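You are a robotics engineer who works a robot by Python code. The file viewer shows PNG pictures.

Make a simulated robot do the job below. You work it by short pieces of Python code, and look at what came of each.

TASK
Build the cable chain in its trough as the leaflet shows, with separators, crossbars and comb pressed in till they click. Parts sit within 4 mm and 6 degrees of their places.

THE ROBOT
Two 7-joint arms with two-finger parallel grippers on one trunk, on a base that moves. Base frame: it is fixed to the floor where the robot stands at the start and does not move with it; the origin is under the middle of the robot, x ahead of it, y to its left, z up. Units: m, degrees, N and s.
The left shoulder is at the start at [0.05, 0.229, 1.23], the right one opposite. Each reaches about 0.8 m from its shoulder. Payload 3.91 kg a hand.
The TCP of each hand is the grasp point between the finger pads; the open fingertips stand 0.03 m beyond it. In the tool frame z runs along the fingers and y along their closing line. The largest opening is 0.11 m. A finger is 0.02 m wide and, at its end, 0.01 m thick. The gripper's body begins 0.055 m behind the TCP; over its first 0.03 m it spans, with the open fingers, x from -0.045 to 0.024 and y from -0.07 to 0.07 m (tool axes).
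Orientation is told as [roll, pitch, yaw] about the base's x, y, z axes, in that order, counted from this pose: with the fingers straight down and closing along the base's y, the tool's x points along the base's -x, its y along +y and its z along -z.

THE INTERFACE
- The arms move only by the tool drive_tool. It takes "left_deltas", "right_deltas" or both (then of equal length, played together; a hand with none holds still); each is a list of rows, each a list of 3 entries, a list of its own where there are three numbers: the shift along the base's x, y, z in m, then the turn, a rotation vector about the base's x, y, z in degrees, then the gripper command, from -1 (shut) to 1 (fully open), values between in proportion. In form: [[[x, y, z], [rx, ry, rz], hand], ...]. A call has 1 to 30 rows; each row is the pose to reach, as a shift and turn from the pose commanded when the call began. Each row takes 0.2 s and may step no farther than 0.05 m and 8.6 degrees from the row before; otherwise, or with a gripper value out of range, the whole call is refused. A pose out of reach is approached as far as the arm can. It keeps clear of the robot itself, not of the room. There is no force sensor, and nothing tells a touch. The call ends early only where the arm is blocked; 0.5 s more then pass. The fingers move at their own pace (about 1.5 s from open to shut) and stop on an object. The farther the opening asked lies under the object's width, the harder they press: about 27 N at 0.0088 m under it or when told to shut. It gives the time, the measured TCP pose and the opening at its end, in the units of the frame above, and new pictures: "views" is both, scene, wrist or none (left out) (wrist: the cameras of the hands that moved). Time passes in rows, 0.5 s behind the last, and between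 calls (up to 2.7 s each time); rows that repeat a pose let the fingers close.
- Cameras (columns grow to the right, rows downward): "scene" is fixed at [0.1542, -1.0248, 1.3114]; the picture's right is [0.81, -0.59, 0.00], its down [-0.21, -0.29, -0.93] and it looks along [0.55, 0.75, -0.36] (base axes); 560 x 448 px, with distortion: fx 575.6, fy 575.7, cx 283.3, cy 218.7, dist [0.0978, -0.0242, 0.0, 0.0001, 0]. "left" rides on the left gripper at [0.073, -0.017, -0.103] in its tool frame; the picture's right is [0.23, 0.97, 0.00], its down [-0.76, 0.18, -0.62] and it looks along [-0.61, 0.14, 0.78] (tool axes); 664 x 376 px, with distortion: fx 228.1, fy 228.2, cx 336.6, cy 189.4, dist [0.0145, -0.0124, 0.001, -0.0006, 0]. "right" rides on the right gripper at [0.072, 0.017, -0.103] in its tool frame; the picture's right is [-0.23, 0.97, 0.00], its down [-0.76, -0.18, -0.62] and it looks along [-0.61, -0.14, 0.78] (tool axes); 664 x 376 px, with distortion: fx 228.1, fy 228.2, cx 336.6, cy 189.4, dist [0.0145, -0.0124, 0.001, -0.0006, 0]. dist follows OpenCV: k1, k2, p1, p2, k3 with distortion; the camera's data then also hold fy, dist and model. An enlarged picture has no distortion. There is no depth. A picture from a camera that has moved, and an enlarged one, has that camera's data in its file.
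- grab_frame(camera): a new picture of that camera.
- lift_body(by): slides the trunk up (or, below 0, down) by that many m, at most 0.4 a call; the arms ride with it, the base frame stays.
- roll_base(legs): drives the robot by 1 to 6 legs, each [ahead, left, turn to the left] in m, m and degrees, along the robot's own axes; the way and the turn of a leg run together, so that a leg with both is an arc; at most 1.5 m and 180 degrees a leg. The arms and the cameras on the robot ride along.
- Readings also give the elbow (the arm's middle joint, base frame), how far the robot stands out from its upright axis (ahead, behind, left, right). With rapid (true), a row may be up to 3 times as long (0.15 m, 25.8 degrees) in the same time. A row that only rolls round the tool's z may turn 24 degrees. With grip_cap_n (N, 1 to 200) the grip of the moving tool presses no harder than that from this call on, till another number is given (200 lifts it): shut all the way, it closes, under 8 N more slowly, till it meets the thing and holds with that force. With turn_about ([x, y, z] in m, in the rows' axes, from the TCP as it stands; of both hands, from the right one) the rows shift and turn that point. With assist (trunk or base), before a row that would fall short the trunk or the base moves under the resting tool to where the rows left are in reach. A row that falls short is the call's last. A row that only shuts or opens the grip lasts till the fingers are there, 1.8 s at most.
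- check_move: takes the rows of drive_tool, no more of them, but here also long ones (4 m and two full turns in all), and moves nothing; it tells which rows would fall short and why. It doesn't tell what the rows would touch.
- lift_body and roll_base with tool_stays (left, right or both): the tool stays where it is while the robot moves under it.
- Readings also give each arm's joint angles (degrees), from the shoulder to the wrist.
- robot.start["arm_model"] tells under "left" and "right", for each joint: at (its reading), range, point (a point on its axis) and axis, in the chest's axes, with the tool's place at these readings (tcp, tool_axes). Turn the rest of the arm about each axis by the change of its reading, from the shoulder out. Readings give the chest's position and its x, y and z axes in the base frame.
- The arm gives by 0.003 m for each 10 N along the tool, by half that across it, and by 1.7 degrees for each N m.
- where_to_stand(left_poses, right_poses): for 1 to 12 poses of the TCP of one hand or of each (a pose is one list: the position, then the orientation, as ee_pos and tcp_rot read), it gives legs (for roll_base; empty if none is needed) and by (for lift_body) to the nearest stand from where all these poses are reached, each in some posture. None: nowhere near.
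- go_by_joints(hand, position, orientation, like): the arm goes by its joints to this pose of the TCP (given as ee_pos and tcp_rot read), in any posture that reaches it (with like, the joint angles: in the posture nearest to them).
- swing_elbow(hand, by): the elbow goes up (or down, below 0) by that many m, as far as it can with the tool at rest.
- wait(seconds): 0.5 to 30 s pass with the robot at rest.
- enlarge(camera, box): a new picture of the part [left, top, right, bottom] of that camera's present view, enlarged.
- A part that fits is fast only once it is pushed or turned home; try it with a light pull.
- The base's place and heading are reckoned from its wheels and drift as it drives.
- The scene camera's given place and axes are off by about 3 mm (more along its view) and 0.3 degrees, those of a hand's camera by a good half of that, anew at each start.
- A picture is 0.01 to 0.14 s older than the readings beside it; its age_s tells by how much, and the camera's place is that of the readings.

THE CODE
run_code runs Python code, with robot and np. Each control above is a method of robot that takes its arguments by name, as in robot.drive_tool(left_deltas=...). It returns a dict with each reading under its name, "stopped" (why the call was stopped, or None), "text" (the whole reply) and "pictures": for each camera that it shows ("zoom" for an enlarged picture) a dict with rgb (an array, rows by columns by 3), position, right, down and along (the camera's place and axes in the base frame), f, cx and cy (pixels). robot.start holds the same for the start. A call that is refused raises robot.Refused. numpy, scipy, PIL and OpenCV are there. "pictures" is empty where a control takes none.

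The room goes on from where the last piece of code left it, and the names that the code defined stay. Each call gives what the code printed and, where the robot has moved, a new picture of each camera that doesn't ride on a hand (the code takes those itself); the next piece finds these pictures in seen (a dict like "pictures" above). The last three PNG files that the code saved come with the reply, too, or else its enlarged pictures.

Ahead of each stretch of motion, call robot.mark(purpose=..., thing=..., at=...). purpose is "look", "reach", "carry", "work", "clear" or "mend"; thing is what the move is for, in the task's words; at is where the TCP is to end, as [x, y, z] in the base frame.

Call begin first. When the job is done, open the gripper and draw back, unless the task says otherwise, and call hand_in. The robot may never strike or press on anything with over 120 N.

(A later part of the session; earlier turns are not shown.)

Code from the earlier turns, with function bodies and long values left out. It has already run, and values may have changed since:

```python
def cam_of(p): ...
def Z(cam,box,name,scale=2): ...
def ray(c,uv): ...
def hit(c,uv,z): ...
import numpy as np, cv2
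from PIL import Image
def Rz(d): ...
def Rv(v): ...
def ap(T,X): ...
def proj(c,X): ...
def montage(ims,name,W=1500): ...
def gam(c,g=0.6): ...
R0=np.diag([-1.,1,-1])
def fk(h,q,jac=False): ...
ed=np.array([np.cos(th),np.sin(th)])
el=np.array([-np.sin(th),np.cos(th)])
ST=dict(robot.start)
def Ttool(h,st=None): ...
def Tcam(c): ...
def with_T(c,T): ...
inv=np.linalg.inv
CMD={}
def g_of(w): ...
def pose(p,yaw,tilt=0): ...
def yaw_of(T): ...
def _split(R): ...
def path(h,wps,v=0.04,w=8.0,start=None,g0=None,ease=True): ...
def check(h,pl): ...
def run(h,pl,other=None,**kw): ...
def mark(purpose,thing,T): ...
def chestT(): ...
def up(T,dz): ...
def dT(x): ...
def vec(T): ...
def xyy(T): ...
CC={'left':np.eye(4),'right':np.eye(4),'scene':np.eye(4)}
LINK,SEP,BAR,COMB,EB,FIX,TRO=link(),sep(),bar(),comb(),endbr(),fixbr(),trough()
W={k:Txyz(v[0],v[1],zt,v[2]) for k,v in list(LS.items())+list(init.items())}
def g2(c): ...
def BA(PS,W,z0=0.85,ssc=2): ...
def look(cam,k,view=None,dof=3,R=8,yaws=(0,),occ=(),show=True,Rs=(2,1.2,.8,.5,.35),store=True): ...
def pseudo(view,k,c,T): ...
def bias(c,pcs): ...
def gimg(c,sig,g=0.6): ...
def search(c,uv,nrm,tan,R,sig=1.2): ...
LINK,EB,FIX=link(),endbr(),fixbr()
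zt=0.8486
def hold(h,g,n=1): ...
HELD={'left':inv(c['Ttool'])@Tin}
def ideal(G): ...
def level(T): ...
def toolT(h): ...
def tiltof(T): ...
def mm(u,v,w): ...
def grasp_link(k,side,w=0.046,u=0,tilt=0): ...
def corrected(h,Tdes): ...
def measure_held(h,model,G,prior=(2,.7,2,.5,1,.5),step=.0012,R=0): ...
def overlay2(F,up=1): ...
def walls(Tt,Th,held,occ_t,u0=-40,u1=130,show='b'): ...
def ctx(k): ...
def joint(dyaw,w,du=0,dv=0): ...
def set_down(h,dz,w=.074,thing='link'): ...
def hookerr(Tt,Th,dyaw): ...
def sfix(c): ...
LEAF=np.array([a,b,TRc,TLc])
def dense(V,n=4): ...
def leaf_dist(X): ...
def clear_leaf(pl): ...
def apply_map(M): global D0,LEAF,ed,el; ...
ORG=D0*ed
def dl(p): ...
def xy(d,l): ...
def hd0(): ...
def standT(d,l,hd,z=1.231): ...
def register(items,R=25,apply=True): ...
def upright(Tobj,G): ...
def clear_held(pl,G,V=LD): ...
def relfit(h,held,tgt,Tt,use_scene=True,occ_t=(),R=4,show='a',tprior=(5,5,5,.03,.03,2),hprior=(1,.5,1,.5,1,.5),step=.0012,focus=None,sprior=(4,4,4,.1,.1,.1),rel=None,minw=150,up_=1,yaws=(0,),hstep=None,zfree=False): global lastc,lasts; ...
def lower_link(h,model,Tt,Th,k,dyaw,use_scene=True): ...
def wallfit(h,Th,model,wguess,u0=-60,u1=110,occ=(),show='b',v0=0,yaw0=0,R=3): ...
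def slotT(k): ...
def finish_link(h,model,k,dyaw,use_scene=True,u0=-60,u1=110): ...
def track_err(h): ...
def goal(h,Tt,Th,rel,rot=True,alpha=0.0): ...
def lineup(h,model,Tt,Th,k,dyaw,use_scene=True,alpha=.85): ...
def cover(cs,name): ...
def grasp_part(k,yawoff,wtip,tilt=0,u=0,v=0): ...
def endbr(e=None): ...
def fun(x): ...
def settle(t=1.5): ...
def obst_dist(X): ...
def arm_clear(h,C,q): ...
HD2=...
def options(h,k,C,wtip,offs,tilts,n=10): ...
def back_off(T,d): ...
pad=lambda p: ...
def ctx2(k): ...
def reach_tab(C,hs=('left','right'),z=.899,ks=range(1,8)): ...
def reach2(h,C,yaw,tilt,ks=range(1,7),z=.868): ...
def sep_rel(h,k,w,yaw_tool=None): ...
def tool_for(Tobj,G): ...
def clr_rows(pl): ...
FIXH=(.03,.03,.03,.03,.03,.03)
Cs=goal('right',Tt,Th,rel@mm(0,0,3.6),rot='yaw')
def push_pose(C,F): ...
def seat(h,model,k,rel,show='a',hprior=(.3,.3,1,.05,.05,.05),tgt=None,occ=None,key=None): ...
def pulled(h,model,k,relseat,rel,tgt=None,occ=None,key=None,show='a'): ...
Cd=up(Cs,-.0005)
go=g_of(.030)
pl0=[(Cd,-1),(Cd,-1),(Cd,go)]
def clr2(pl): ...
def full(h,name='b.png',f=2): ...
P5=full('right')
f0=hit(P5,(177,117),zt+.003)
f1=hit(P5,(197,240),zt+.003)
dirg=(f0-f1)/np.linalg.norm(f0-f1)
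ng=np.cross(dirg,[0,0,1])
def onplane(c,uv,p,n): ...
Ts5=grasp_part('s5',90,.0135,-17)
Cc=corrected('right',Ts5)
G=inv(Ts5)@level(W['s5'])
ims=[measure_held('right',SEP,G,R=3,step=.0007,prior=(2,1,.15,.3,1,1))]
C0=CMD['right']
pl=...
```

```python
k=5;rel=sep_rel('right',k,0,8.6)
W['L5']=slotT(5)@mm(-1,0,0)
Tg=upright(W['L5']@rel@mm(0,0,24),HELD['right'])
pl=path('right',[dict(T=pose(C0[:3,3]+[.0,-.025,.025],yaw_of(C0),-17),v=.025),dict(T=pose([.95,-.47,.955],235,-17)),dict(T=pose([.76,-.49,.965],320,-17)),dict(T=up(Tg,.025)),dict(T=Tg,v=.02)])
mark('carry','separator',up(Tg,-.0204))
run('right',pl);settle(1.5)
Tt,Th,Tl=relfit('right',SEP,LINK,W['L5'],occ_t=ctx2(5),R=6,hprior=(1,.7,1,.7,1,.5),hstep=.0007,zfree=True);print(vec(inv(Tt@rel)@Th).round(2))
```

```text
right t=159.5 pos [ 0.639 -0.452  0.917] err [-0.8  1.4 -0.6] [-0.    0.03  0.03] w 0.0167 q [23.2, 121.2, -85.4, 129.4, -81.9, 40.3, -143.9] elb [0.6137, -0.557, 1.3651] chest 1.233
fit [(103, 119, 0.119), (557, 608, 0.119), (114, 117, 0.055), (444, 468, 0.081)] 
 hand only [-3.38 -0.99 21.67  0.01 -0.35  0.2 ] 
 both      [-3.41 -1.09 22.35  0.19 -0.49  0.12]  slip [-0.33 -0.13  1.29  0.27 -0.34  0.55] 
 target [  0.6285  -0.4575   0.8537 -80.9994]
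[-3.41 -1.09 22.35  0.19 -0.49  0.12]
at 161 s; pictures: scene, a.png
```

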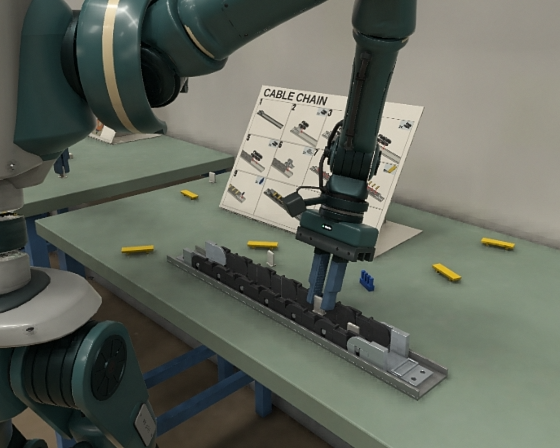

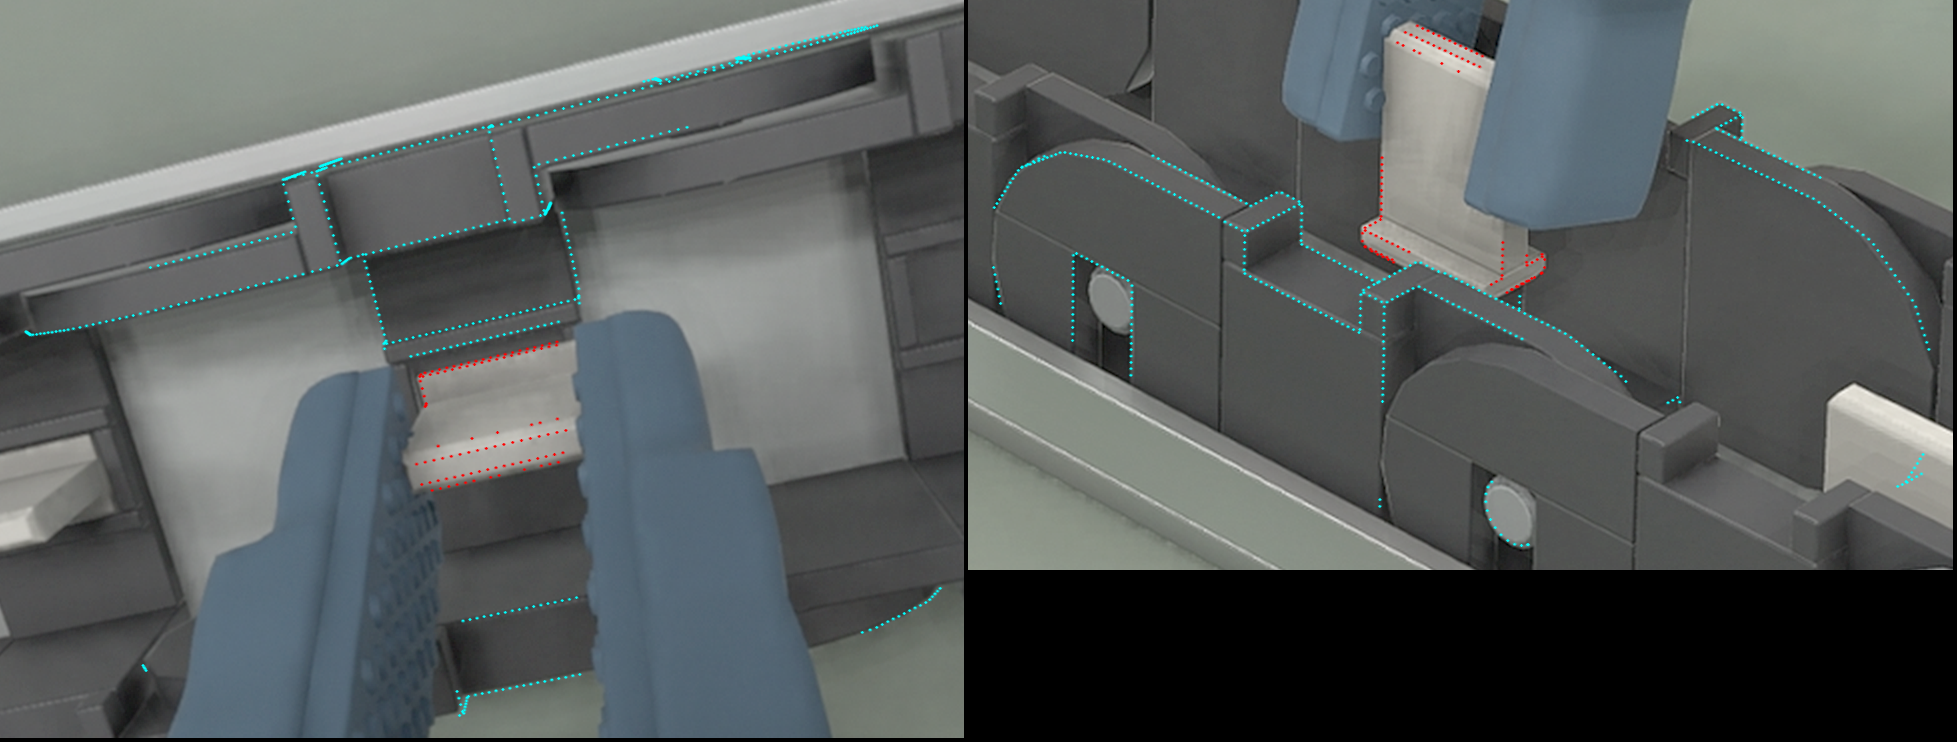

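```python
def approach(h,model,k,rel,w1,v=.006,tgt=None,occ=None,key=None,rot='yaw',hprior=FIXH):
    global Tt,Th,Tl
    key=key or 'L%d'%k
    HELD[h]=inv(Tl)@Th;W[key]=Tt
    Cg=goal(h,Tt,Th,rel@mm(0,0,w1),rot=rot);print('step',((Cg[:3,3]-CMD[h][:3,3])*1000).round(1))
    run(h,path(h,[dict(T=Cg,v=v)]));settle(.6)
    Tt,Th,Tl=seat(h,model,k,rel,hprior=hprior,tgt=tgt,occ=occ,key=key);W[key]=Tt
approach('right',SEP,5,rel,8.5)
```

```text
step [  1.6  -3.2 -13.9]
right t=162.1 pos [ 0.6398 -0.4557  0.9042] err [-1.7  0.9  0.5] [-0.1   0.02  0.18] w 0.0167 q [22.5, 118.9, -86.4, 127.5, -83.2, 38.8, -143.4] elb [0.6181, -0.5559, 1.3559] chest 1.233
fit [(95, 112, 0.12), (489, 596, 0.119), (30, 30, 0.073), (386, 414, 0.069)] 
 hand only [ 0.08 -0.11  7.63  0.13 -0.39  0.54] 
 both      [ 0.09 -0.19  7.94  0.06 -0.41  0.55]  slip [ 0.02  0.01  0.02 -0.01  0.   -0.  ] 
 target [  0.6284  -0.4569   0.8541 -81.3527]
  REL [ 0.09 -0.19  7.94  0.06 -0.41  0.55] tilt [0.1  0.04]
at 163 s; pictures: scene, a.png
```

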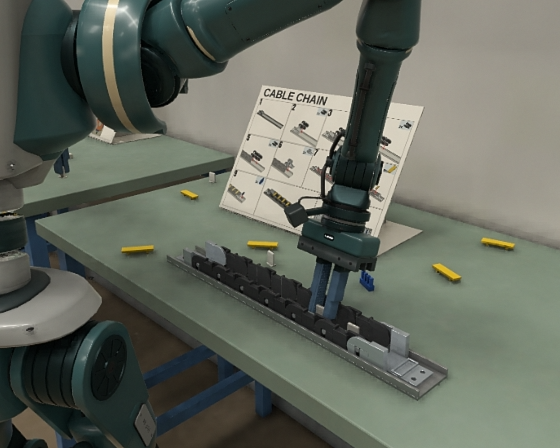

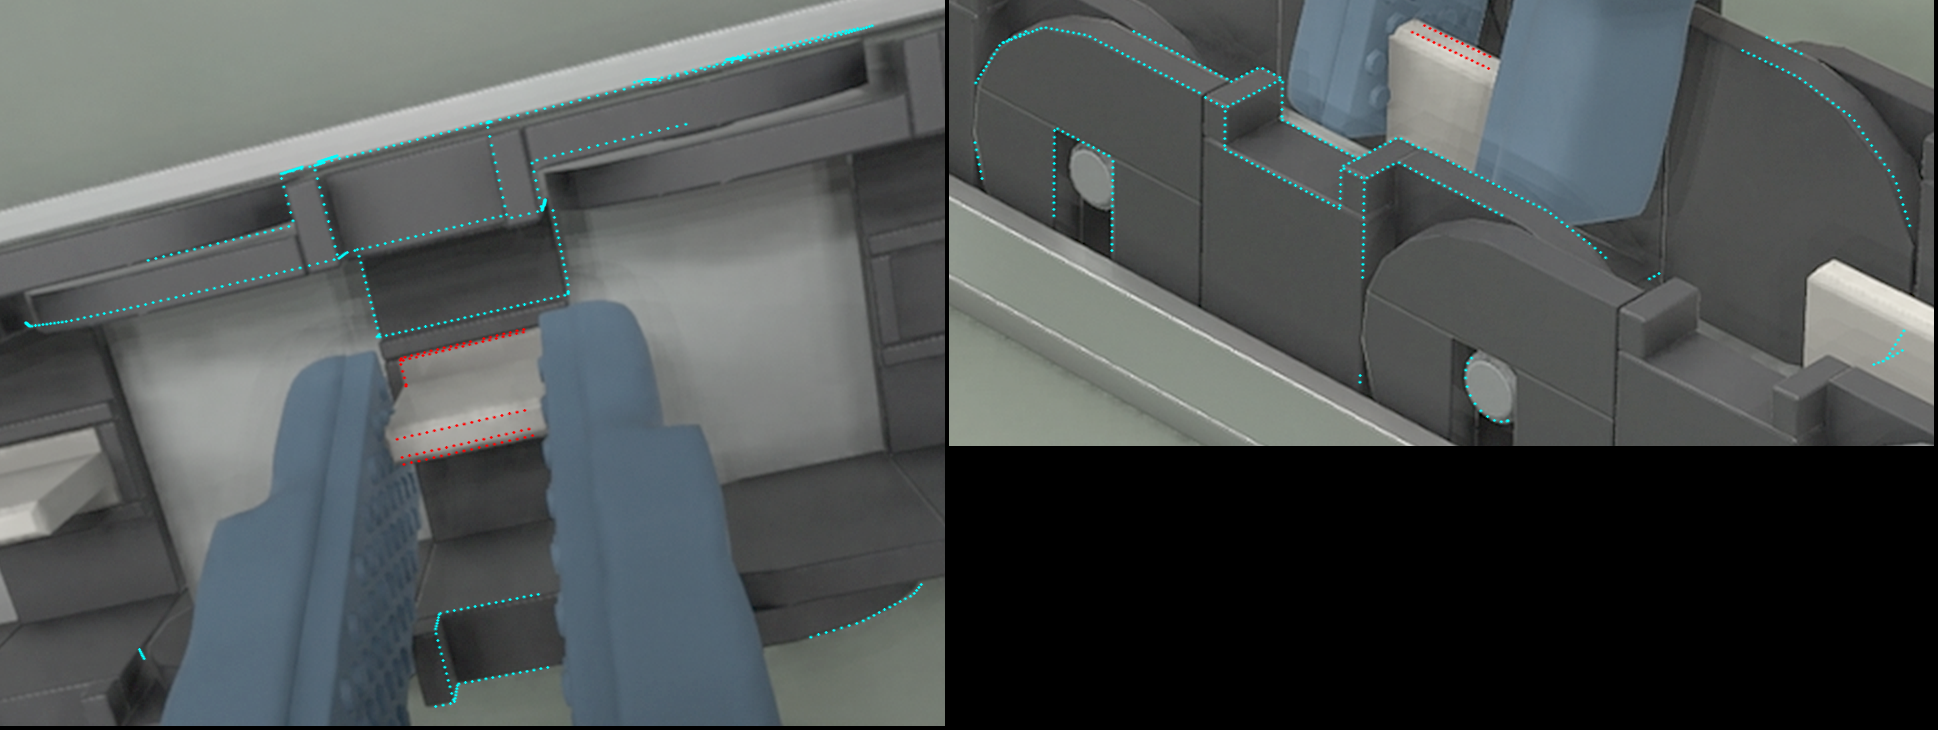

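```python
def home(h,model,k,rel,wseat,thing,F=25,tol=1.0,pull=.002,tgt=None,occ=None,key=None,nopull=False):
    global Tt,Th,Tl,Cs
    Cs=goal(h,Tt,Th,rel@mm(0,0,wseat),rot='yaw');print('step',((Cs[:3,3]-CMD[h][:3,3])*1000).round(1))
    mark('work',thing,Cs)
    run(h,path(h,[dict(T=up(Cs,-.0015),v=.002)]))
    Tt,Th,Tl=seat(h,model,k,rel,tgt=tgt,occ=occ,key=key,show='a');r=vec(inv(Tt@rel)@Th)
    if r[2]>wseat+tol: print('NOT ENTERED');return False
    Cp=push_pose(Cs,F);Cu=up(Cs,pull);W[key or 'L%d'%k]=Tt
    pl=path(h,[dict(T=Cp,v=.003)])+[(Cp,-1)]*2
    if nopull: run(h,pl);Tt,Th,Tl=seat(h,model,k,rel,tgt=tgt,occ=occ,key=key,show='b');return True
    run(h,pl+path(h,[dict(T=Cu,v=.004)],start=Cp)+[(Cu,-1)])
    pulled(h,model,k,inv(Tt)@Th,rel,tgt=tgt,occ=occ,key=key,show='b');return True
home('right',SEP,5,rel,3.6,'separator')
```

```text
step [ 0.2  0.  -4.3]
right t=163.5 pos [ 0.642  -0.4556  0.9002] err [0.3 1.  2.3] [-0.    0.03  0.2 ] w 0.0167 q [22.4, 118.1, -86.8, 126.9, -83.3, 38.4, -143.0] elb [0.6242, -0.5568, 1.3509] chest 1.233
fit [(99, 116, 0.099), (585, 618, 0.135), (36, 36, 0.069), (378, 407, 0.077)] 
 hand only [ 0.32  0.46  5.12  0.12 -0.41 -0.1 ] 
 both      [ 0.43  0.61  4.54  0.1  -0.42 -0.07]  slip [ 0.2   0.27 -0.29  0.01  0.   -0.01] 
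 target [  0.6288  -0.4578   0.8539 -81.2783]
  REL [ 0.43  0.61  4.54  0.1  -0.42 -0.07] tilt [0.15 0.06]
right t=165.3 pos [ 0.6404 -0.456   0.9018] err [-1.3  0.6  0.4] [ 0.01 -0.07  0.2 ] w 0.0167 q [22.4, 118.6, -86.4, 127.2, -83.0, 38.6, -143.2] elb [0.623, -0.5582, 1.3555] chest 1.2329
fit [(79, 85, 0.088), (467, 620, 0.026), (34, 34, 0.077), (375, 399, 0.092)] 
 hand only [-0.23  0.93  2.39 -0.11  0.38 -0.01] 
 both      [ 0.32  0.89  2.94 -0.11 -0.61  0.  ]  slip [ 0.15  0.04  0.55 -0.01  0.   -0.01] 
 target [  0.6292  -0.4571   0.8586 -81.462 ]
  REL [ 0.32  0.89  2.94 -0.11 -0.61  0.  ] link lifted 4.7 [0.22 0.13]
at 165 s; pictures: scene, a.png, b.png
```

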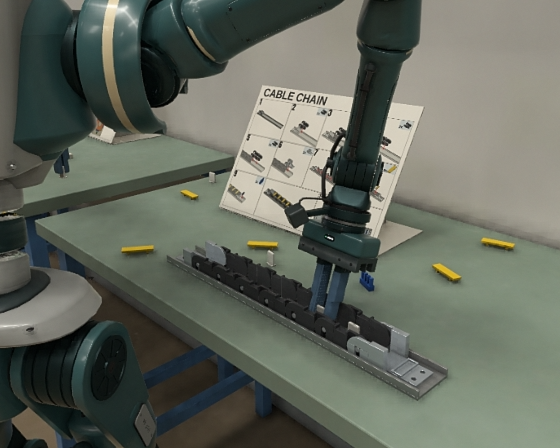

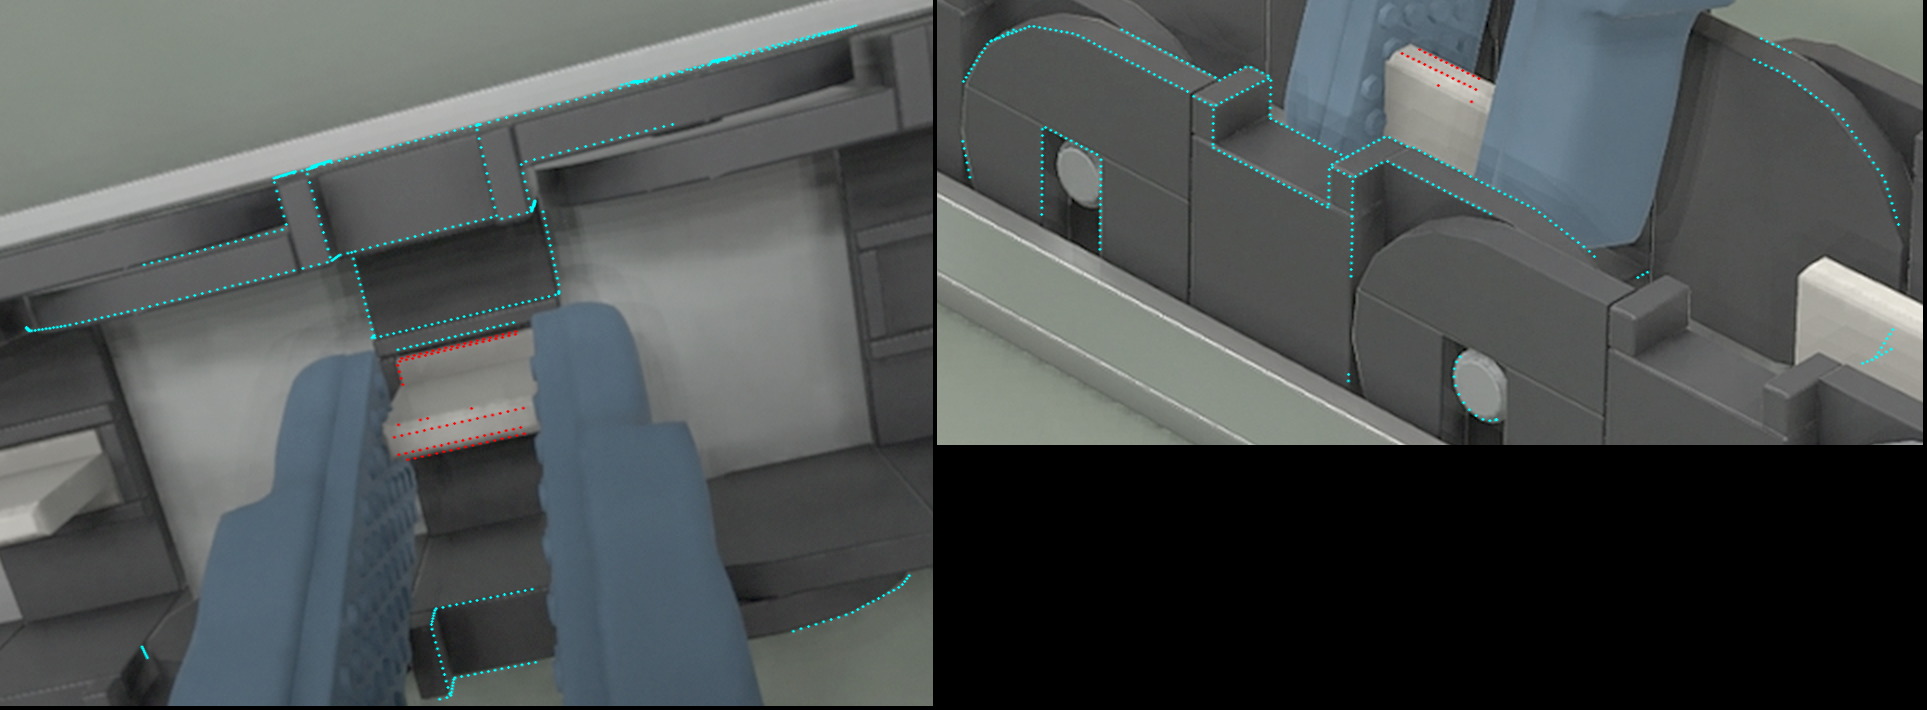

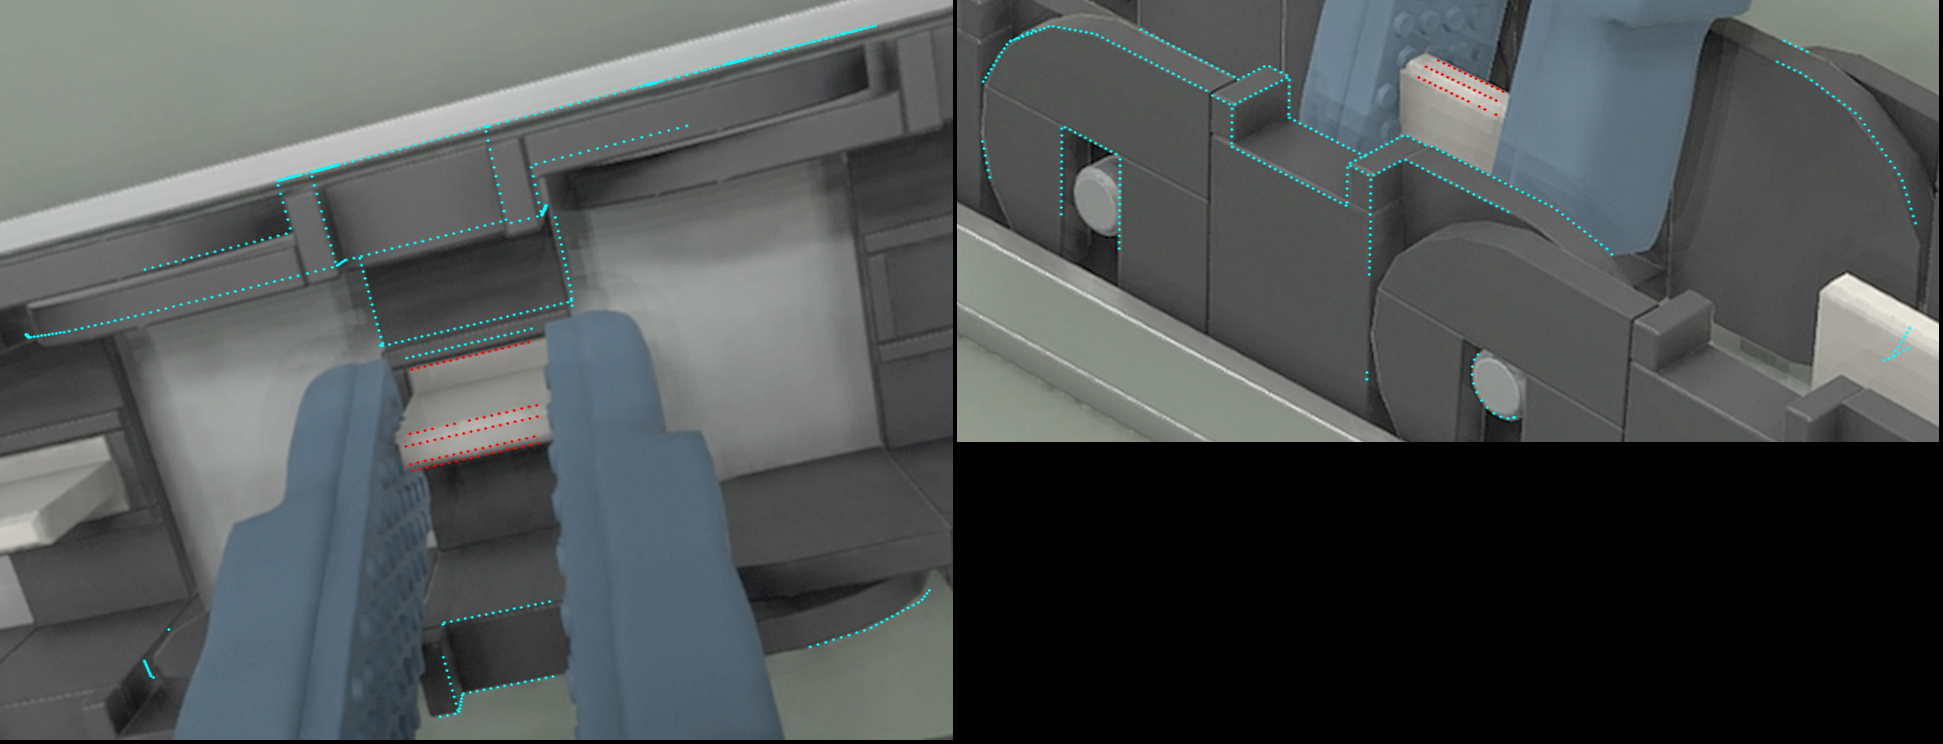

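```python
def tab(X):  # world -> table coords (d,l,z)
    X=np.atleast_2d(X);return np.c_[(X[:,:2]-ORG)@ed,(X[:,:2]-ORG)@el,X[:,2]]
LF=tab(LEAF);print(LF)
def tri_dist(X,a,b,c):
    n=np.cross(b-a,c-a);n/=np.linalg.norm(n);h=(X-a)@n;P=X-h[:,None]*n
    ins=np.ones(len(X),bool);D=np.full(len(X),9.)
    for p,q in((a,b),(b,c),(c,a)):
        ins&=np.cross(q-p,P-p)@n>=0;t=np.clip((X-p)@(q-p)/((q-p)@(q-p)),0,1);D=np.minimum(D,np.linalg.norm(X-p-t[:,None]*(q-p),axis=1))
    return np.where(ins,np.abs(h),D)
A=np.array
TRIS=[(LF[0],LF[1],LF[2]),(LF[0],LF[2],LF[3]),(A([.350,-.365,zt]),A([.533,-.352,zt]),A([.468,-.357,1.065])),(A([.333,-.112,zt]),A([.516,-.099,zt]),A([.451,-.104,1.065]))]
WALL=.655
def odist(X):
    D=np.min([tri_dist(X,*t) for t in TRIS],axis=0)-.003;return D,WALL-X[:,0],X[:,2]-zt
from scipy.spatial import cKDTree
# distance grid for speed
gd,gl,gz=np.arange(-.1,.7,.005),np.arange(-1.0,.5,.005),np.arange(.84,1.5,.005)
GG=np.stack(np.meshgrid(gd,gl,gz,indexing='ij'),-1);DG=np.concatenate([odist(x)[0] for x in np.array_split(GG.reshape(-1,3),40)]).reshape(GG.shape[:3]).astype('f4');del GG
from scipy.ndimage import map_coordinates
def od(X):
    sh=X.shape[:-1];X=X.reshape(-1,3);D=map_coordinates(DG,((X-[gd[0],gl[0],gz[0]])/.005).T,order=1,mode='nearest');return np.minimum(np.minimum(D,WALL-X[:,0]),X[:,2]-zt).reshape(sh)
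print(DG.shape)
```

```text
[[ 0.3283 -0.0246  0.8486]
 [ 0.3554 -0.4462  0.8486]
 [ 0.5014 -0.4368  1.1162]
 [ 0.4725 -0.0153  1.1152]]
(160, 300, 132)
at 165 s; pictures: none, as the robot has not moved
```

```python
c=Z('scene',[250,110,430,330],None,2);c=with_T(c,Tcam(c)@CC['scene'])
im=np.ascontiguousarray(gam(c));T=Ttool('right')
for p in proj(c,ap(T,HD2)): cv2.circle(im,(int(p[0]),int(p[1])),1,(255,0,0),-1)
p_,R_,Ps=fk('right',ST['right_joint angles']);Ps=ap(chestT(),Ps)
for a,b,r0,r1 in((Ps[3],Ps[5],.06,.047),(Ps[5],Ps[6],.045,.045)):
    for t in np.linspace(0,1,8):
        X=a+(b-a)*t;u=proj(c,X)[0];rr=(r0+(r1-r0)*t)*c['f']/((X-c['position'])@c['along']);cv2.circle(im,(int(u[0]),int(u[1])),int(rr),(255,255,0),1)
Image.fromarray(im).save('a.png')
```

```text
at 165 s; pictures: a.png
```

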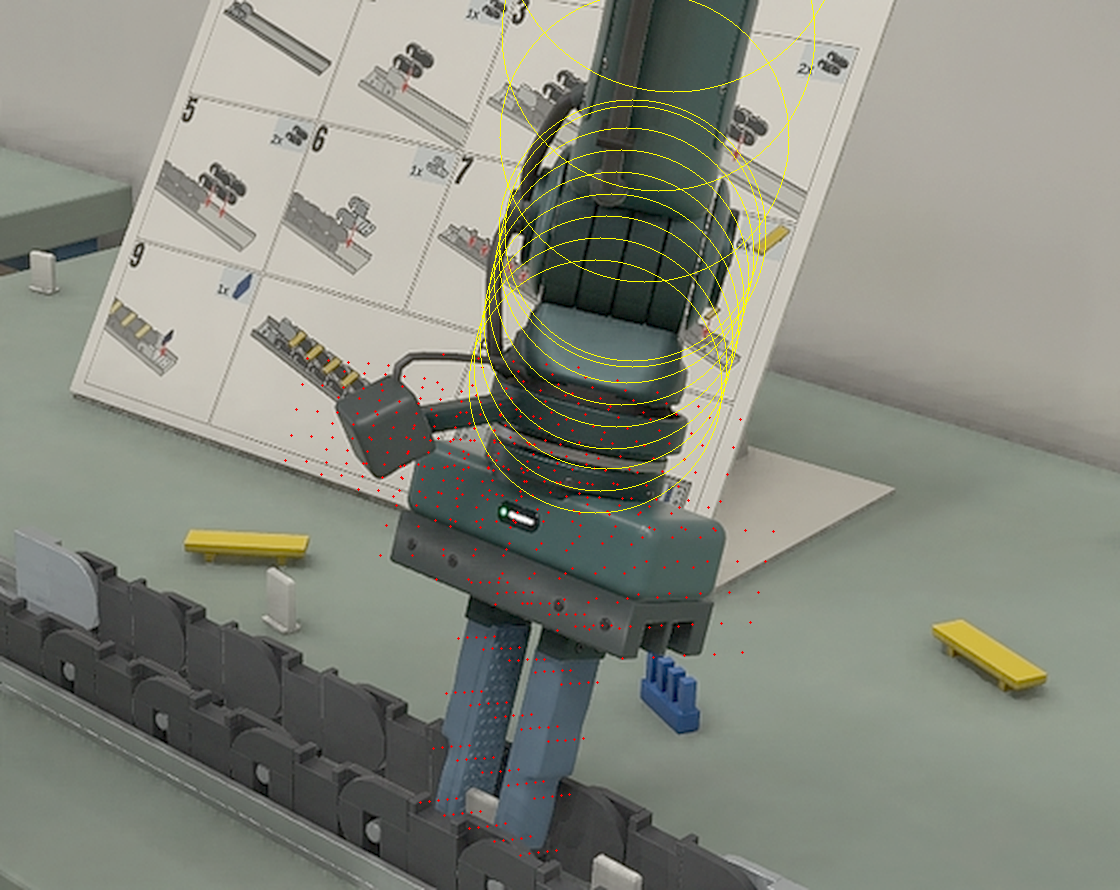

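```python
L1,L2,LW=.311,.302,.19
HDs=HD2[::2]
def search(h,tip,yaws,tilts,dbase=-.205,hds=(45,60,75),ls=np.arange(-.95,.3,.05),zs=(1.0,1.1,1.2,1.28),sides=(0,),reach=.606):
    out=[];sg=-1 if h=='right' else 1
    St=np.array([[dbase+.05*np.cos(np.radians(a))-sg*.229*np.sin(np.radians(a)),l+.05*np.sin(np.radians(a))+sg*.229*np.cos(np.radians(a)),z,a,l] for a in hds for l in ls for z in zs])
    ph=np.radians(np.arange(0,360,15));t=np.linspace(0,1,9)
    for y in yaws:
      for tl in tilts:
        for sd in sides:
            R=Rz(y)@Rv([sd,0,0])@Rv([0,-tl,0])@R0;p=tip-R[:,2]*.03
            Xh=HDs@R.T+p;mh=HDs[:,2]<-.03;Dh=od(Xh);ch=Dh[mh].min();Wp=p-R[:,2]*LW
            ch=min(ch,(od(Wp+np.outer([0,.03,.055],R[:,2]))-.042).min())
            if ch<.002: continue
            v=Wp-St[:,:3];n=np.linalg.norm(v,axis=1);ok=(n<reach)&(n>.25)
            if not ok.any():continue
            s=St[ok];v=v[ok]/n[ok,None];n=n[ok];a=(n*n+L1*L1-L2*L2)/(2*n);r=np.sqrt(L1*L1-a*a)
            e1=np.cross(v,[0,0,1]);e1/=np.linalg.norm(e1,axis=1)[:,None];e2=np.cross(e1,v)
            E=(s[:,:3]+v*a[:,None])[:,None]+r[:,None,None]*(e1[:,None]*np.cos(ph)[None,:,None]+e2[:,None]*np.sin(ph)[None,:,None])
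            fa=(Wp-E)/L2;ang=np.degrees(np.arccos(np.clip(fa@R[:,2],-1,1)))
            X=E[:,:,None]+(Wp-E)[:,:,None]*t[None,None,:,None];cl=(od(X)-np.r_[.065,np.linspace(.055,.042,8)]).min(2);cl[ang>110]=-1
            i,j=np.unravel_index(cl.argmax(),cl.shape);out.append((min(ch,cl[i,j]),ch,cl[i,j],y,tl,sd,s[i,3],s[i,4],s[i,2],n[i],np.degrees(ph[j]),ang[i,j]))
    return np.array(sorted(out,reverse=True))
np.set_printoptions(suppress=True,linewidth=160)
tip6=np.r_[dl(W['s6'][:3,3]),zt+.015]
Rs_=search('right',tip6,np.arange(0,360,10),np.arange(-85,86,5))
print(len(Rs_));print('clear hand arm yaw tilt side hd l z reach phi j6');print(Rs_[:30].round(3))
```

```text
67
clear hand arm yaw tilt side hd l z reach phi j6
[[  0.013   0.013   0.024 110.    -60.      0.     75.      0.15    1.      0.554 195.     40.705]
 [  0.011   0.011   0.013 110.    -55.      0.     75.      0.15    1.      0.56  195.     46.067]
 [  0.01    0.01    0.025 110.    -65.      0.     60.      0.2     1.      0.556 195.     37.102]
 [  0.003   0.005   0.003 250.    -50.      0.     75.     -0.6     1.      0.562 345.     51.902]
 [  0.003   0.004   0.003  70.     50.      0.     75.     -0.6     1.      0.562 345.     51.902]
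 [  0.      0.009   0.    110.    -50.      0.     75.      0.15    1.      0.568 210.     57.211]
 [  0.      0.004   0.    290.     50.      0.     75.      0.15    1.      0.568 210.     57.211]
 [ -0.007   0.008  -0.007 120.    -50.      0.     75.      0.15    1.      0.549 195.     47.79 ]
 [ -0.009   0.007  -0.009 250.    -45.      0.     75.     -0.6     1.      0.571 330.     62.878]
 [ -0.009   0.007  -0.009 110.    -45.      0.     75.      0.1     1.      0.559 210.     64.296]
 [ -0.019   0.018  -0.019 120.    -45.      0.     75.      0.1     1.      0.54  210.     61.832]
 [ -0.019   0.004  -0.019 250.    -40.      0.     75.     -0.55    1.      0.563 330.     69.791]
 [ -0.02    0.009  -0.02    0.      5.      0.     75.     -0.25    1.28    0.594  90.     51.119]
 [ -0.02    0.007  -0.02  350.     10.      0.     75.     -0.2     1.28    0.578 105.     40.826]
 [ -0.02    0.002  -0.02  240.    -45.      0.     75.     -0.6     1.      0.553 345.     54.052]
 [ -0.021   0.017  -0.021   0.     10.      0.     75.     -0.2     1.28    0.578 105.     40.947]
 [ -0.021   0.007  -0.021  10.     10.      0.     75.     -0.2     1.28    0.579 105.     41.816]
 [ -0.021   0.004  -0.021 110.    -40.      0.     75.      0.1     1.      0.569 195.     63.358]
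 [ -0.024   0.014  -0.024 120.    -40.      0.     75.      0.1     1.      0.552 210.     66.989]
 [ -0.024   0.003  -0.024 300.     40.      0.     75.      0.1     1.      0.552 210.     66.989]
 [ -0.029   0.011  -0.029 140.    -40.      0.     45.     -0.15    1.      0.523 105.     40.873]
 [ -0.029   0.007  -0.029 340.     15.      0.     75.     -0.2     1.28    0.564  90.     31.474]
 [ -0.029   0.011  -0.029 340.     25.      0.     45.     -0.25    1.28    0.595 150.     39.827]
 [ -0.029   0.012  -0.029 240.    -40.      0.     75.     -0.55    1.      0.545 330.     67.684]
 [ -0.029   0.01   -0.029 330.     30.      0.     75.     -0.1     1.      0.493  90.     32.391]
 [ -0.029   0.007  -0.029 150.    -30.      0.     75.     -0.1     1.      0.493  90.     32.391]
 [ -0.03    0.003  -0.03  140.    -45.      0.     45.     -0.15    1.1     0.52  150.     29.443]
 [ -0.03    0.003  -0.03  130.    -45.      0.     75.      0.1     1.      0.526 210.     62.023]
 [ -0.03    0.004  -0.03  220.    -30.      0.     75.     -0.25    1.      0.501  75.     40.103]
 [ -0.03    0.003  -0.03  120.    -30.      0.     75.     -0.15    1.28    0.571  90.     38.546]]
at 165 s; pictures: none, as the robot has not moved
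```

```python
for z in (1.0,1.05,1.1,1.15,1.23):
    Rs_=search('left',tip6,np.arange(100,126,2.5),np.arange(-85,-39,5),hds=(-45,-60,-75),ls=np.arange(-.2,.31,.05),zs=(z,),sides=(-20,-10,0,10,20))
    print(z);print(Rs_[:5].round(3))
for z in (1.0,1.1):
    Rs_=search('right',tip6,np.arange(235,265,2.5),np.arange(-85,-39,5),hds=(45,60,75),ls=np.arange(-.9,-.3,.05),zs=(z,),sides=(-30,-20,-10,0,10,20,30))
    print('right',z);print(Rs_[:5].round(3))
```

```text
1.0
[[  0.014   0.014   0.019 112.5   -60.      0.    -75.      0.1     1.      0.538 195.     39.608]
 [  0.013   0.013   0.014 102.5   -55.    -10.    -75.      0.15    1.      0.57  195.     45.385]
 [  0.013   0.017   0.013 105.    -55.    -10.    -75.      0.15    1.      0.564 195.     43.679]
 [  0.013   0.013   0.024 110.    -60.      0.    -75.      0.15    1.      0.563 195.     40.216]
 [  0.011   0.014   0.011 120.    -55.     10.    -75.      0.15    1.      0.562 195.     43.016]]
1.05
[[  0.014   0.014   0.014 112.5   -60.      0.    -75.      0.15    1.05    0.561 210.     40.566]
 [  0.013   0.013   0.017 110.    -60.      0.    -75.      0.15    1.05    0.567 195.     36.726]
 [  0.01    0.01    0.029 107.5   -65.      0.    -75.      0.15    1.05    0.57  195.     35.215]
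 [  0.01    0.01    0.025 110.    -65.      0.    -75.      0.15    1.05    0.564 195.     32.108]
 [  0.01    0.01    0.019 107.5   -60.      0.    -75.      0.15    1.05    0.573 195.     39.318]]
1.1
[[  0.01    0.01    0.019 107.5   -65.      0.    -75.      0.15    1.1     0.58  195.     33.973]
 [  0.01    0.01    0.018 110.    -65.      0.    -75.      0.15    1.1     0.574 195.     30.301]
 [  0.01    0.01    0.01  107.5   -60.      0.    -75.      0.1     1.1     0.565 195.     38.063]
 [  0.009   0.013   0.009 110.    -60.      0.    -75.      0.15    1.1     0.576 195.     34.008]
 [  0.008   0.008   0.011 115.    -60.     10.    -75.      0.15    1.1     0.577 195.     34.468]]
1.15
[[  0.006   0.01    0.006 110.    -65.      0.    -75.      0.1     1.15    0.572 195.     31.125]
 [  0.006   0.01    0.006 107.5   -65.      0.    -75.      0.1     1.15    0.578 195.     35.153]
 [  0.004   0.008   0.004 105.    -65.      0.    -75.      0.1     1.15    0.585 195.     39.424]
 [  0.004   0.008   0.004 112.5   -65.      0.    -75.      0.1     1.15    0.566 195.     27.33 ]
 [  0.002   0.004   0.002 102.5   -65.      0.    -75.      0.1     1.15    0.592 195.     43.997]]
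1.23
[[ -0.019   0.008  -0.019 112.5   -65.      0.    -75.      0.1     1.23    0.598 195.     31.875]
 [ -0.021   0.003  -0.021 115.    -65.      0.    -75.      0.1     1.23    0.592 195.     27.062]
 [ -0.023   0.01   -0.023 110.    -65.      0.    -75.      0.05    1.23    0.592 195.     37.283]
 [ -0.023   0.008  -0.023 107.5   -60.    -10.    -75.      0.1     1.23    0.594 195.     30.007]
 [ -0.023   0.014  -0.023 112.5   -60.      0.    -75.      0.1     1.23    0.595 195.     31.316]]
right 1.0
[[  0.007   0.007   0.018 245.    -55.    -10.     75.     -0.6     1.      0.558 345.     47.278]
 [  0.006   0.006   0.011 247.5   -55.      0.     75.     -0.6     1.      0.548 345.     44.916]
 [  0.006   0.006   0.026 245.    -60.    -10.     75.     -0.65    1.      0.568 345.     40.129]
 [  0.006   0.006   0.008 262.5   -50.     10.     75.     -0.6     1.      0.57  345.     54.004]
 [  0.005   0.006   0.005 242.5   -50.    -10.     75.     -0.6     1.      0.562 345.     51.599]]
right 1.1
[[  0.007   0.007   0.008 245.    -55.    -10.     75.     -0.6     1.1     0.569 345.     40.532]
 [  0.006   0.006   0.017 245.    -60.    -10.     75.     -0.6     1.1     0.563 345.     35.255]
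 [  0.005   0.005   0.027 255.    -65.      0.     75.     -0.6     1.1     0.574 345.     38.47 ]
 [  0.005   0.005   0.018 257.5   -60.     10.     75.     -0.6     1.1     0.566 345.     36.509]
 [  0.005   0.005   0.009 260.    -55.     10.     75.     -0.6     1.1     0.572 345.     41.728]]
at 165 s; pictures: none, as the robot has not moved
```

```python
def release(h,thing,wopen,dz=-.0005):
    Cd=up(Cs,dz);go=g_of(wopen);mark('clear',thing,back_off(Cd,.035));run(h,[(Cd,-1),(Cd,-1),(Cd,go)]);return Cd
options('right','s3',chestT(),.0135,(270,),(-17,))
Ts3=grasp_part('s3',270,.0135,-17);print(yaw_of(Ts3))
Cd=up(Cs,-.0005)
pl=path('right',[dict(T=back_off(Cd,.035),v=.018),dict(T=pose([.675,-.35,.945],3,-17),g=g_of(.036)),dict(T=back_off(Ts3,.028),v=.03)],start=Cd,g0=g_of(.03))
print(check('right',pl),clr2(pl)[-1])
release('right','separator',.030)
mark('reach','separator',Ts3);run('right',pl);settle(1.2)
ims=[];T,c=look('right','s3',R=8,yaws=(-5,0,5));look('right','b3',R=15,yaws=(-5,0,5));montage(ims,'a')
```

```text
s3 270 -17 yaw 358 leaf [0.090 0.090] wall 0.338  j7[-110,-101] elbz[1.03,1.20] j4 118;
-1.0678770200275949
every row is in reach (0.096, 0.35)
right t=166.2 pos [ 0.6419 -0.4563  0.9004] err [0.2 0.3 1.5] [-0.    0.03  0.2 ] w 0.0301 q [22.3, 118.2, -86.5, 127.0, -83.2, 38.4, -143.0] elb [0.6212, -0.5567, 1.3541] chest 1.233
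right t=169.0 pos [ 0.7095 -0.2316  0.9184] err [-0.3  2.1  0.8] [0.   0.2  0.17] w 0.0351 q [27.1, 82.2, -49.9, 118.8, -90.1, 77.3, -102.9] elb [0.6998, -0.5144, 1.191] chest 1.2328
Traceback (most recent call last):
  File "code124", line 10, in <module>
    ims=[];T,c=look('right','s3',R=8,yaws=(-5,0,5));look('right','b3',R=15,yaws=(-5,0,5));montage(ims,'a')
               ~~~~^^^^^^^^^^^^^^^^^^^^^^^^^^^^^^^^
  File "code30", line 7, in look
    T,info,c=locate(cam,MOD[k],W[k],dof,occ=list(occ)+(place(W[k],TRO) if k=='tr' else []),R=R,yaws=yaws,Rs=Rs,step=.0012 if len(MOD[k])>6 else .0007)
             ~~~~~~^^^^^^^^^^^^^^^^^^^^^^^^^^^^^^^^^^^^^^^^^^^^^^^^^^^^^^^^^^^^^^^^^^^^^^^^^^^^^^^^^^^^^^^^^^^^^^^^^^^^^^^^^^^^^^^^^^^^^^^^^^^^^^^^^^^
  File "code122", line 10, in search
    R=Rz(y)@Rv([sd,0,0])@Rv([0,-tl,0])@R0;p=tip-R[:,2]*.03
                         ~~^^^^^^^^^^^
ValueError: setting an array element with a sequence. The requested array has an inhomogeneous shape after 1 dimensions. The detected shape was (3,) + inhomogeneous part.
at 170 s; pictures: scene, 631_zoom.png
```

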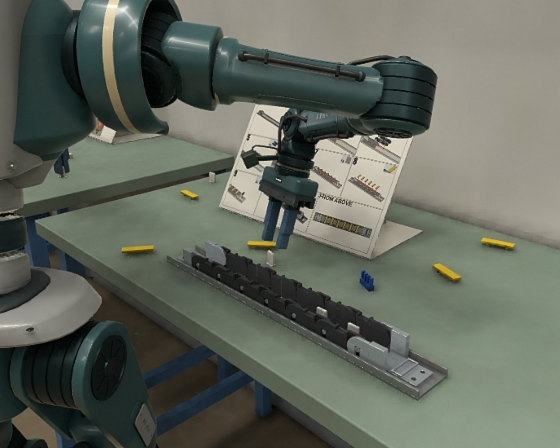

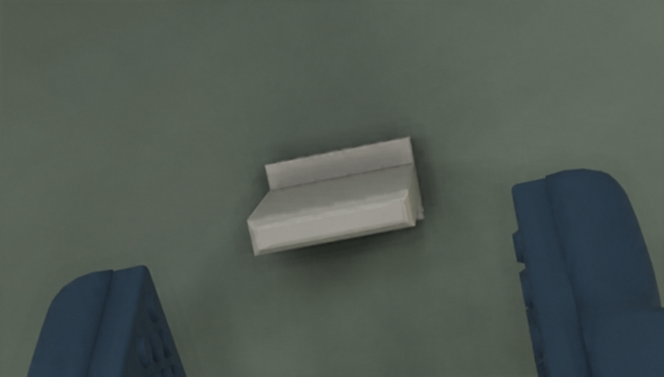

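```python
import re
src=open('lib.py').read()
exec(src[src.find('def search'):src.find('def fit(')])
ims=[];T,c=look('right','s3',R=8,yaws=(-5,0,5));look('right','b3',R=15,yaws=(-5,0,5));montage(ims,'a')
```

```text
s3 [ 0.6913 -0.2328  0.8486 87.3165] moved [-1.5  0.6  0. ] [ 0.    0.   -1.62] [(268, 276, 0.069)]
b3 [ 0.7199 -0.1619  0.8486 47.276 ] moved [-1.5 -0.2  0. ] [ 0.    0.   -0.25] [(242, 242, 0.127)]
at 170 s; pictures: a.png
```

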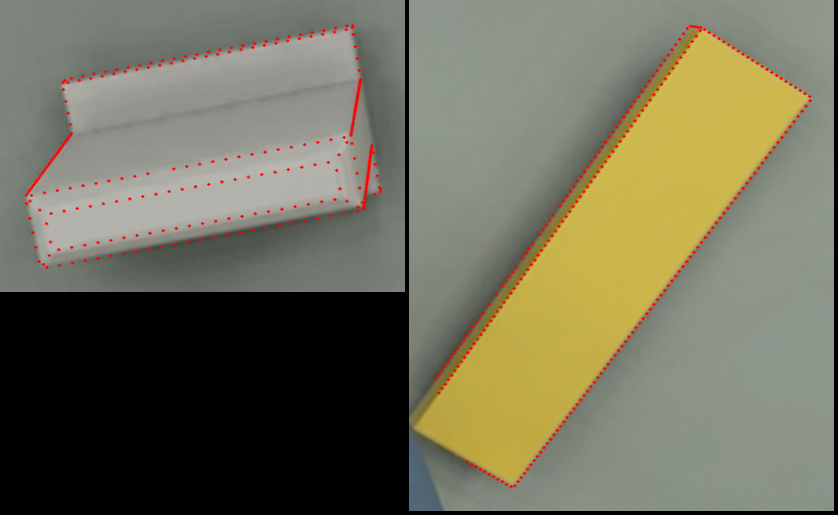

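```python
Ts3=grasp_part('s3',270,.0135,-17)
Cc=corrected('right',Ts3);print((Cc[:3,3]-Ts3[:3,3])*1000,yaw_of(Cc),yaw_of(Ts3))
pl=path('right',[dict(T=Cc,g=g_of(.030),v=.014)]);pl+=[(Cc,-1)]
mark('reach','separator',Cc)
run('right',pl)
G=inv(Ts3)@level(W['s3'])
ims=[measure_held('right',SEP,G,R=3,step=.0007,prior=(2,1,.7,.3,1,1))];montage(ims,'b')
assert .015<ST['right_gripper_width']<.019
k=4;rel=sep_rel('right',k,0,8.6)
W['L4']=W['L5']@mm(-60,0,0);W['L4'][2,3]=.853
Tg=upright(W['L4']@rel@mm(0,0,24),HELD['right']);C0=CMD['right']
pl=path('right',[dict(T=pose(C0[:3,3]+[-.005,-.015,.04],yaw_of(C0),-17),v=.025),dict(T=pose(Tg[:3,3]+[.012,.03,.034],6,-17)),dict(T=up(Tg,.02),v=.025),dict(T=Tg,v=.02)])
print(check('right',pl));print([(round(tab(ap(T@HELD['right'],np.zeros(3)))[0,0],3),round(ap(T@HELD['right'],np.zeros(3))[2]-zt,3)) for T,g in pl])
```

```text
[ 2.7261 -2.0973  0.3771] -2.8303688017665536 -2.683501387390166
right t=171.4 pos [ 0.7021 -0.2347  0.8914] err [-0.7  0.7  0.2] [0.39 0.08 0.21] w 0.0169 q [24.1, 81.4, -51.9, 118.0, -93.0, 72.4, -101.6] elb [0.7007, -0.5091, 1.1812] chest 1.2328
held [-0.35  0.3  -0.38 -0.16  0.04  0.51] [(118, 129, 0.09)]
every row is in reach
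[(np.float64(0.209), np.float64(0.016)), (np.float64(0.205), np.float64(0.037)), (np.float64(0.192), np.float64(0.048)), (np.float64(0.171), np.float64(0.056)), (np.float64(0.149), np.float64(0.06)), (np.float64(0.129), np.float64(0.062)), (np.float64(0.116), np.float64(0.054)), (np.float64(0.113), np.float64(0.039)), (np.float64(0.113), np.float64(0.028))]
at 171 s; pictures: scene, b.png
```

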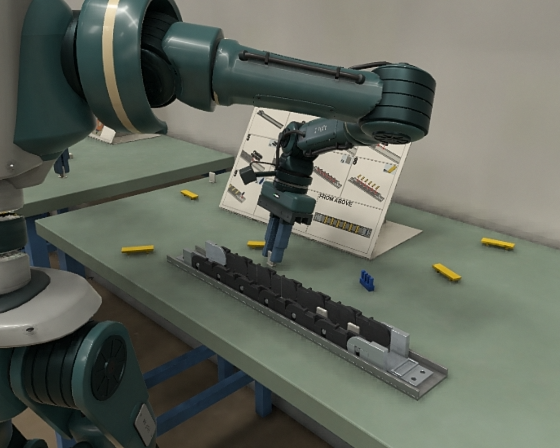

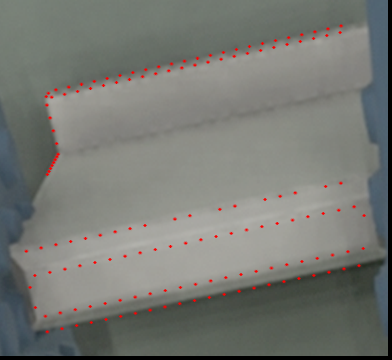

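```python
mark('carry','separator',up(Tg,-.0204))
run('right',pl);settle(1.2)
Tt,Th,Tl=relfit('right',SEP,LINK,W['L4'],occ_t=ctx2(4),R=6,hprior=(1,.7,1,.7,1,.5),hstep=.0007,zfree=True);print(vec(inv(Tt@rel)@Th).round(2))
```

```text
right t=173.6 pos [ 0.6292 -0.3975  0.9203] err [ 0.6 -0.5  0.7] [ 0.03 -0.22 -0.22] w 0.0167 q [20.4, 116.8, -76.2, 135.6, -89.6, 43.8, -127.0] elb [0.6333, -0.5514, 1.3505] chest 1.2333
fit [(111, 114, 0.053), (491, 568, 0.12), (107, 114, 0.066), (438, 465, 0.094)] 
 hand only [ -0.35  -3.51  24.26  -0.1   -0.53 179.54] 
 both      [ -0.78  -3.69  24.09   0.47   0.15 179.79]  slip [ 0.45  0.47  0.68  0.33 -0.45  0.2 ] 
 target [  0.6216  -0.3975   0.853  -81.106 ]
[ 0.78  3.69 24.09  0.09 -0.3  -0.21]
at 175 s; pictures: scene, a.png
```

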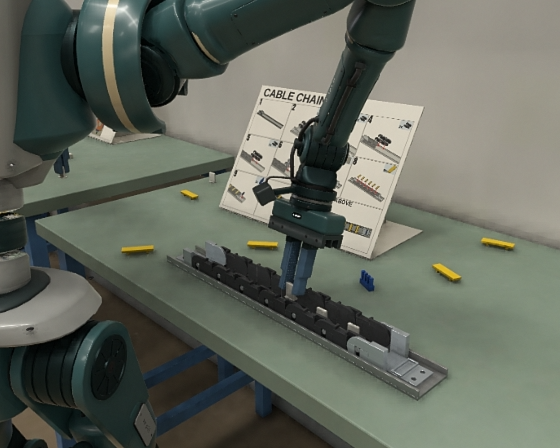

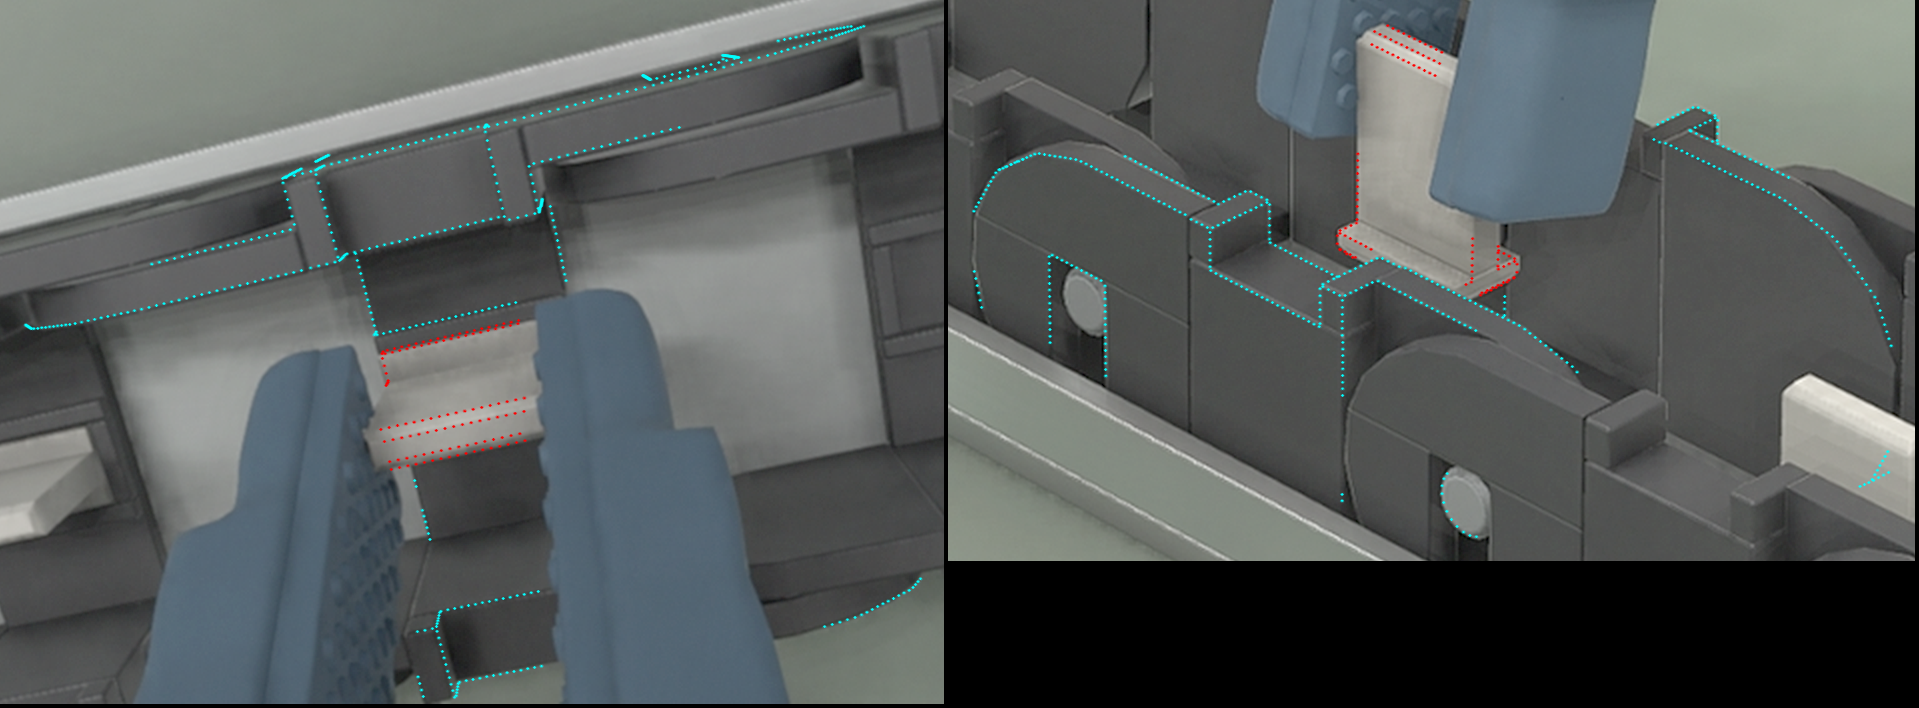

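```python
approach('right',SEP,4,rel,8.5)
```

```text
step [  3.8  -0.1 -15.6]
right t=176.1 pos [ 0.6315 -0.3966  0.9038] err [-0.9  0.5 -0.2] [-0.06 -0.23  0.1 ] w 0.0167 q [19.5, 113.6, -76.6, 133.4, -91.8, 43.3, -125.9] elb [0.6412, -0.5501, 1.3335] chest 1.2332
fit [(107, 107, 0.128), (484, 591, 0.097), (42, 44, 0.09), (388, 413, 0.076)] 
 hand only [  -0.49   -0.39    8.54   -0.5    -0.3  -179.82] 
 both      [ -0.31  -0.28   8.25   0.47   0.27 179.89]  slip [-0.02 -0.03  0.01  0.02 -0.    0.  ] 
 target [  0.6208  -0.399    0.8535 -80.7159]
  REL [ 0.31  0.28  8.25  0.17 -0.3  -0.11] tilt [0.08 0.09]
at 177 s; pictures: scene, a.png
```

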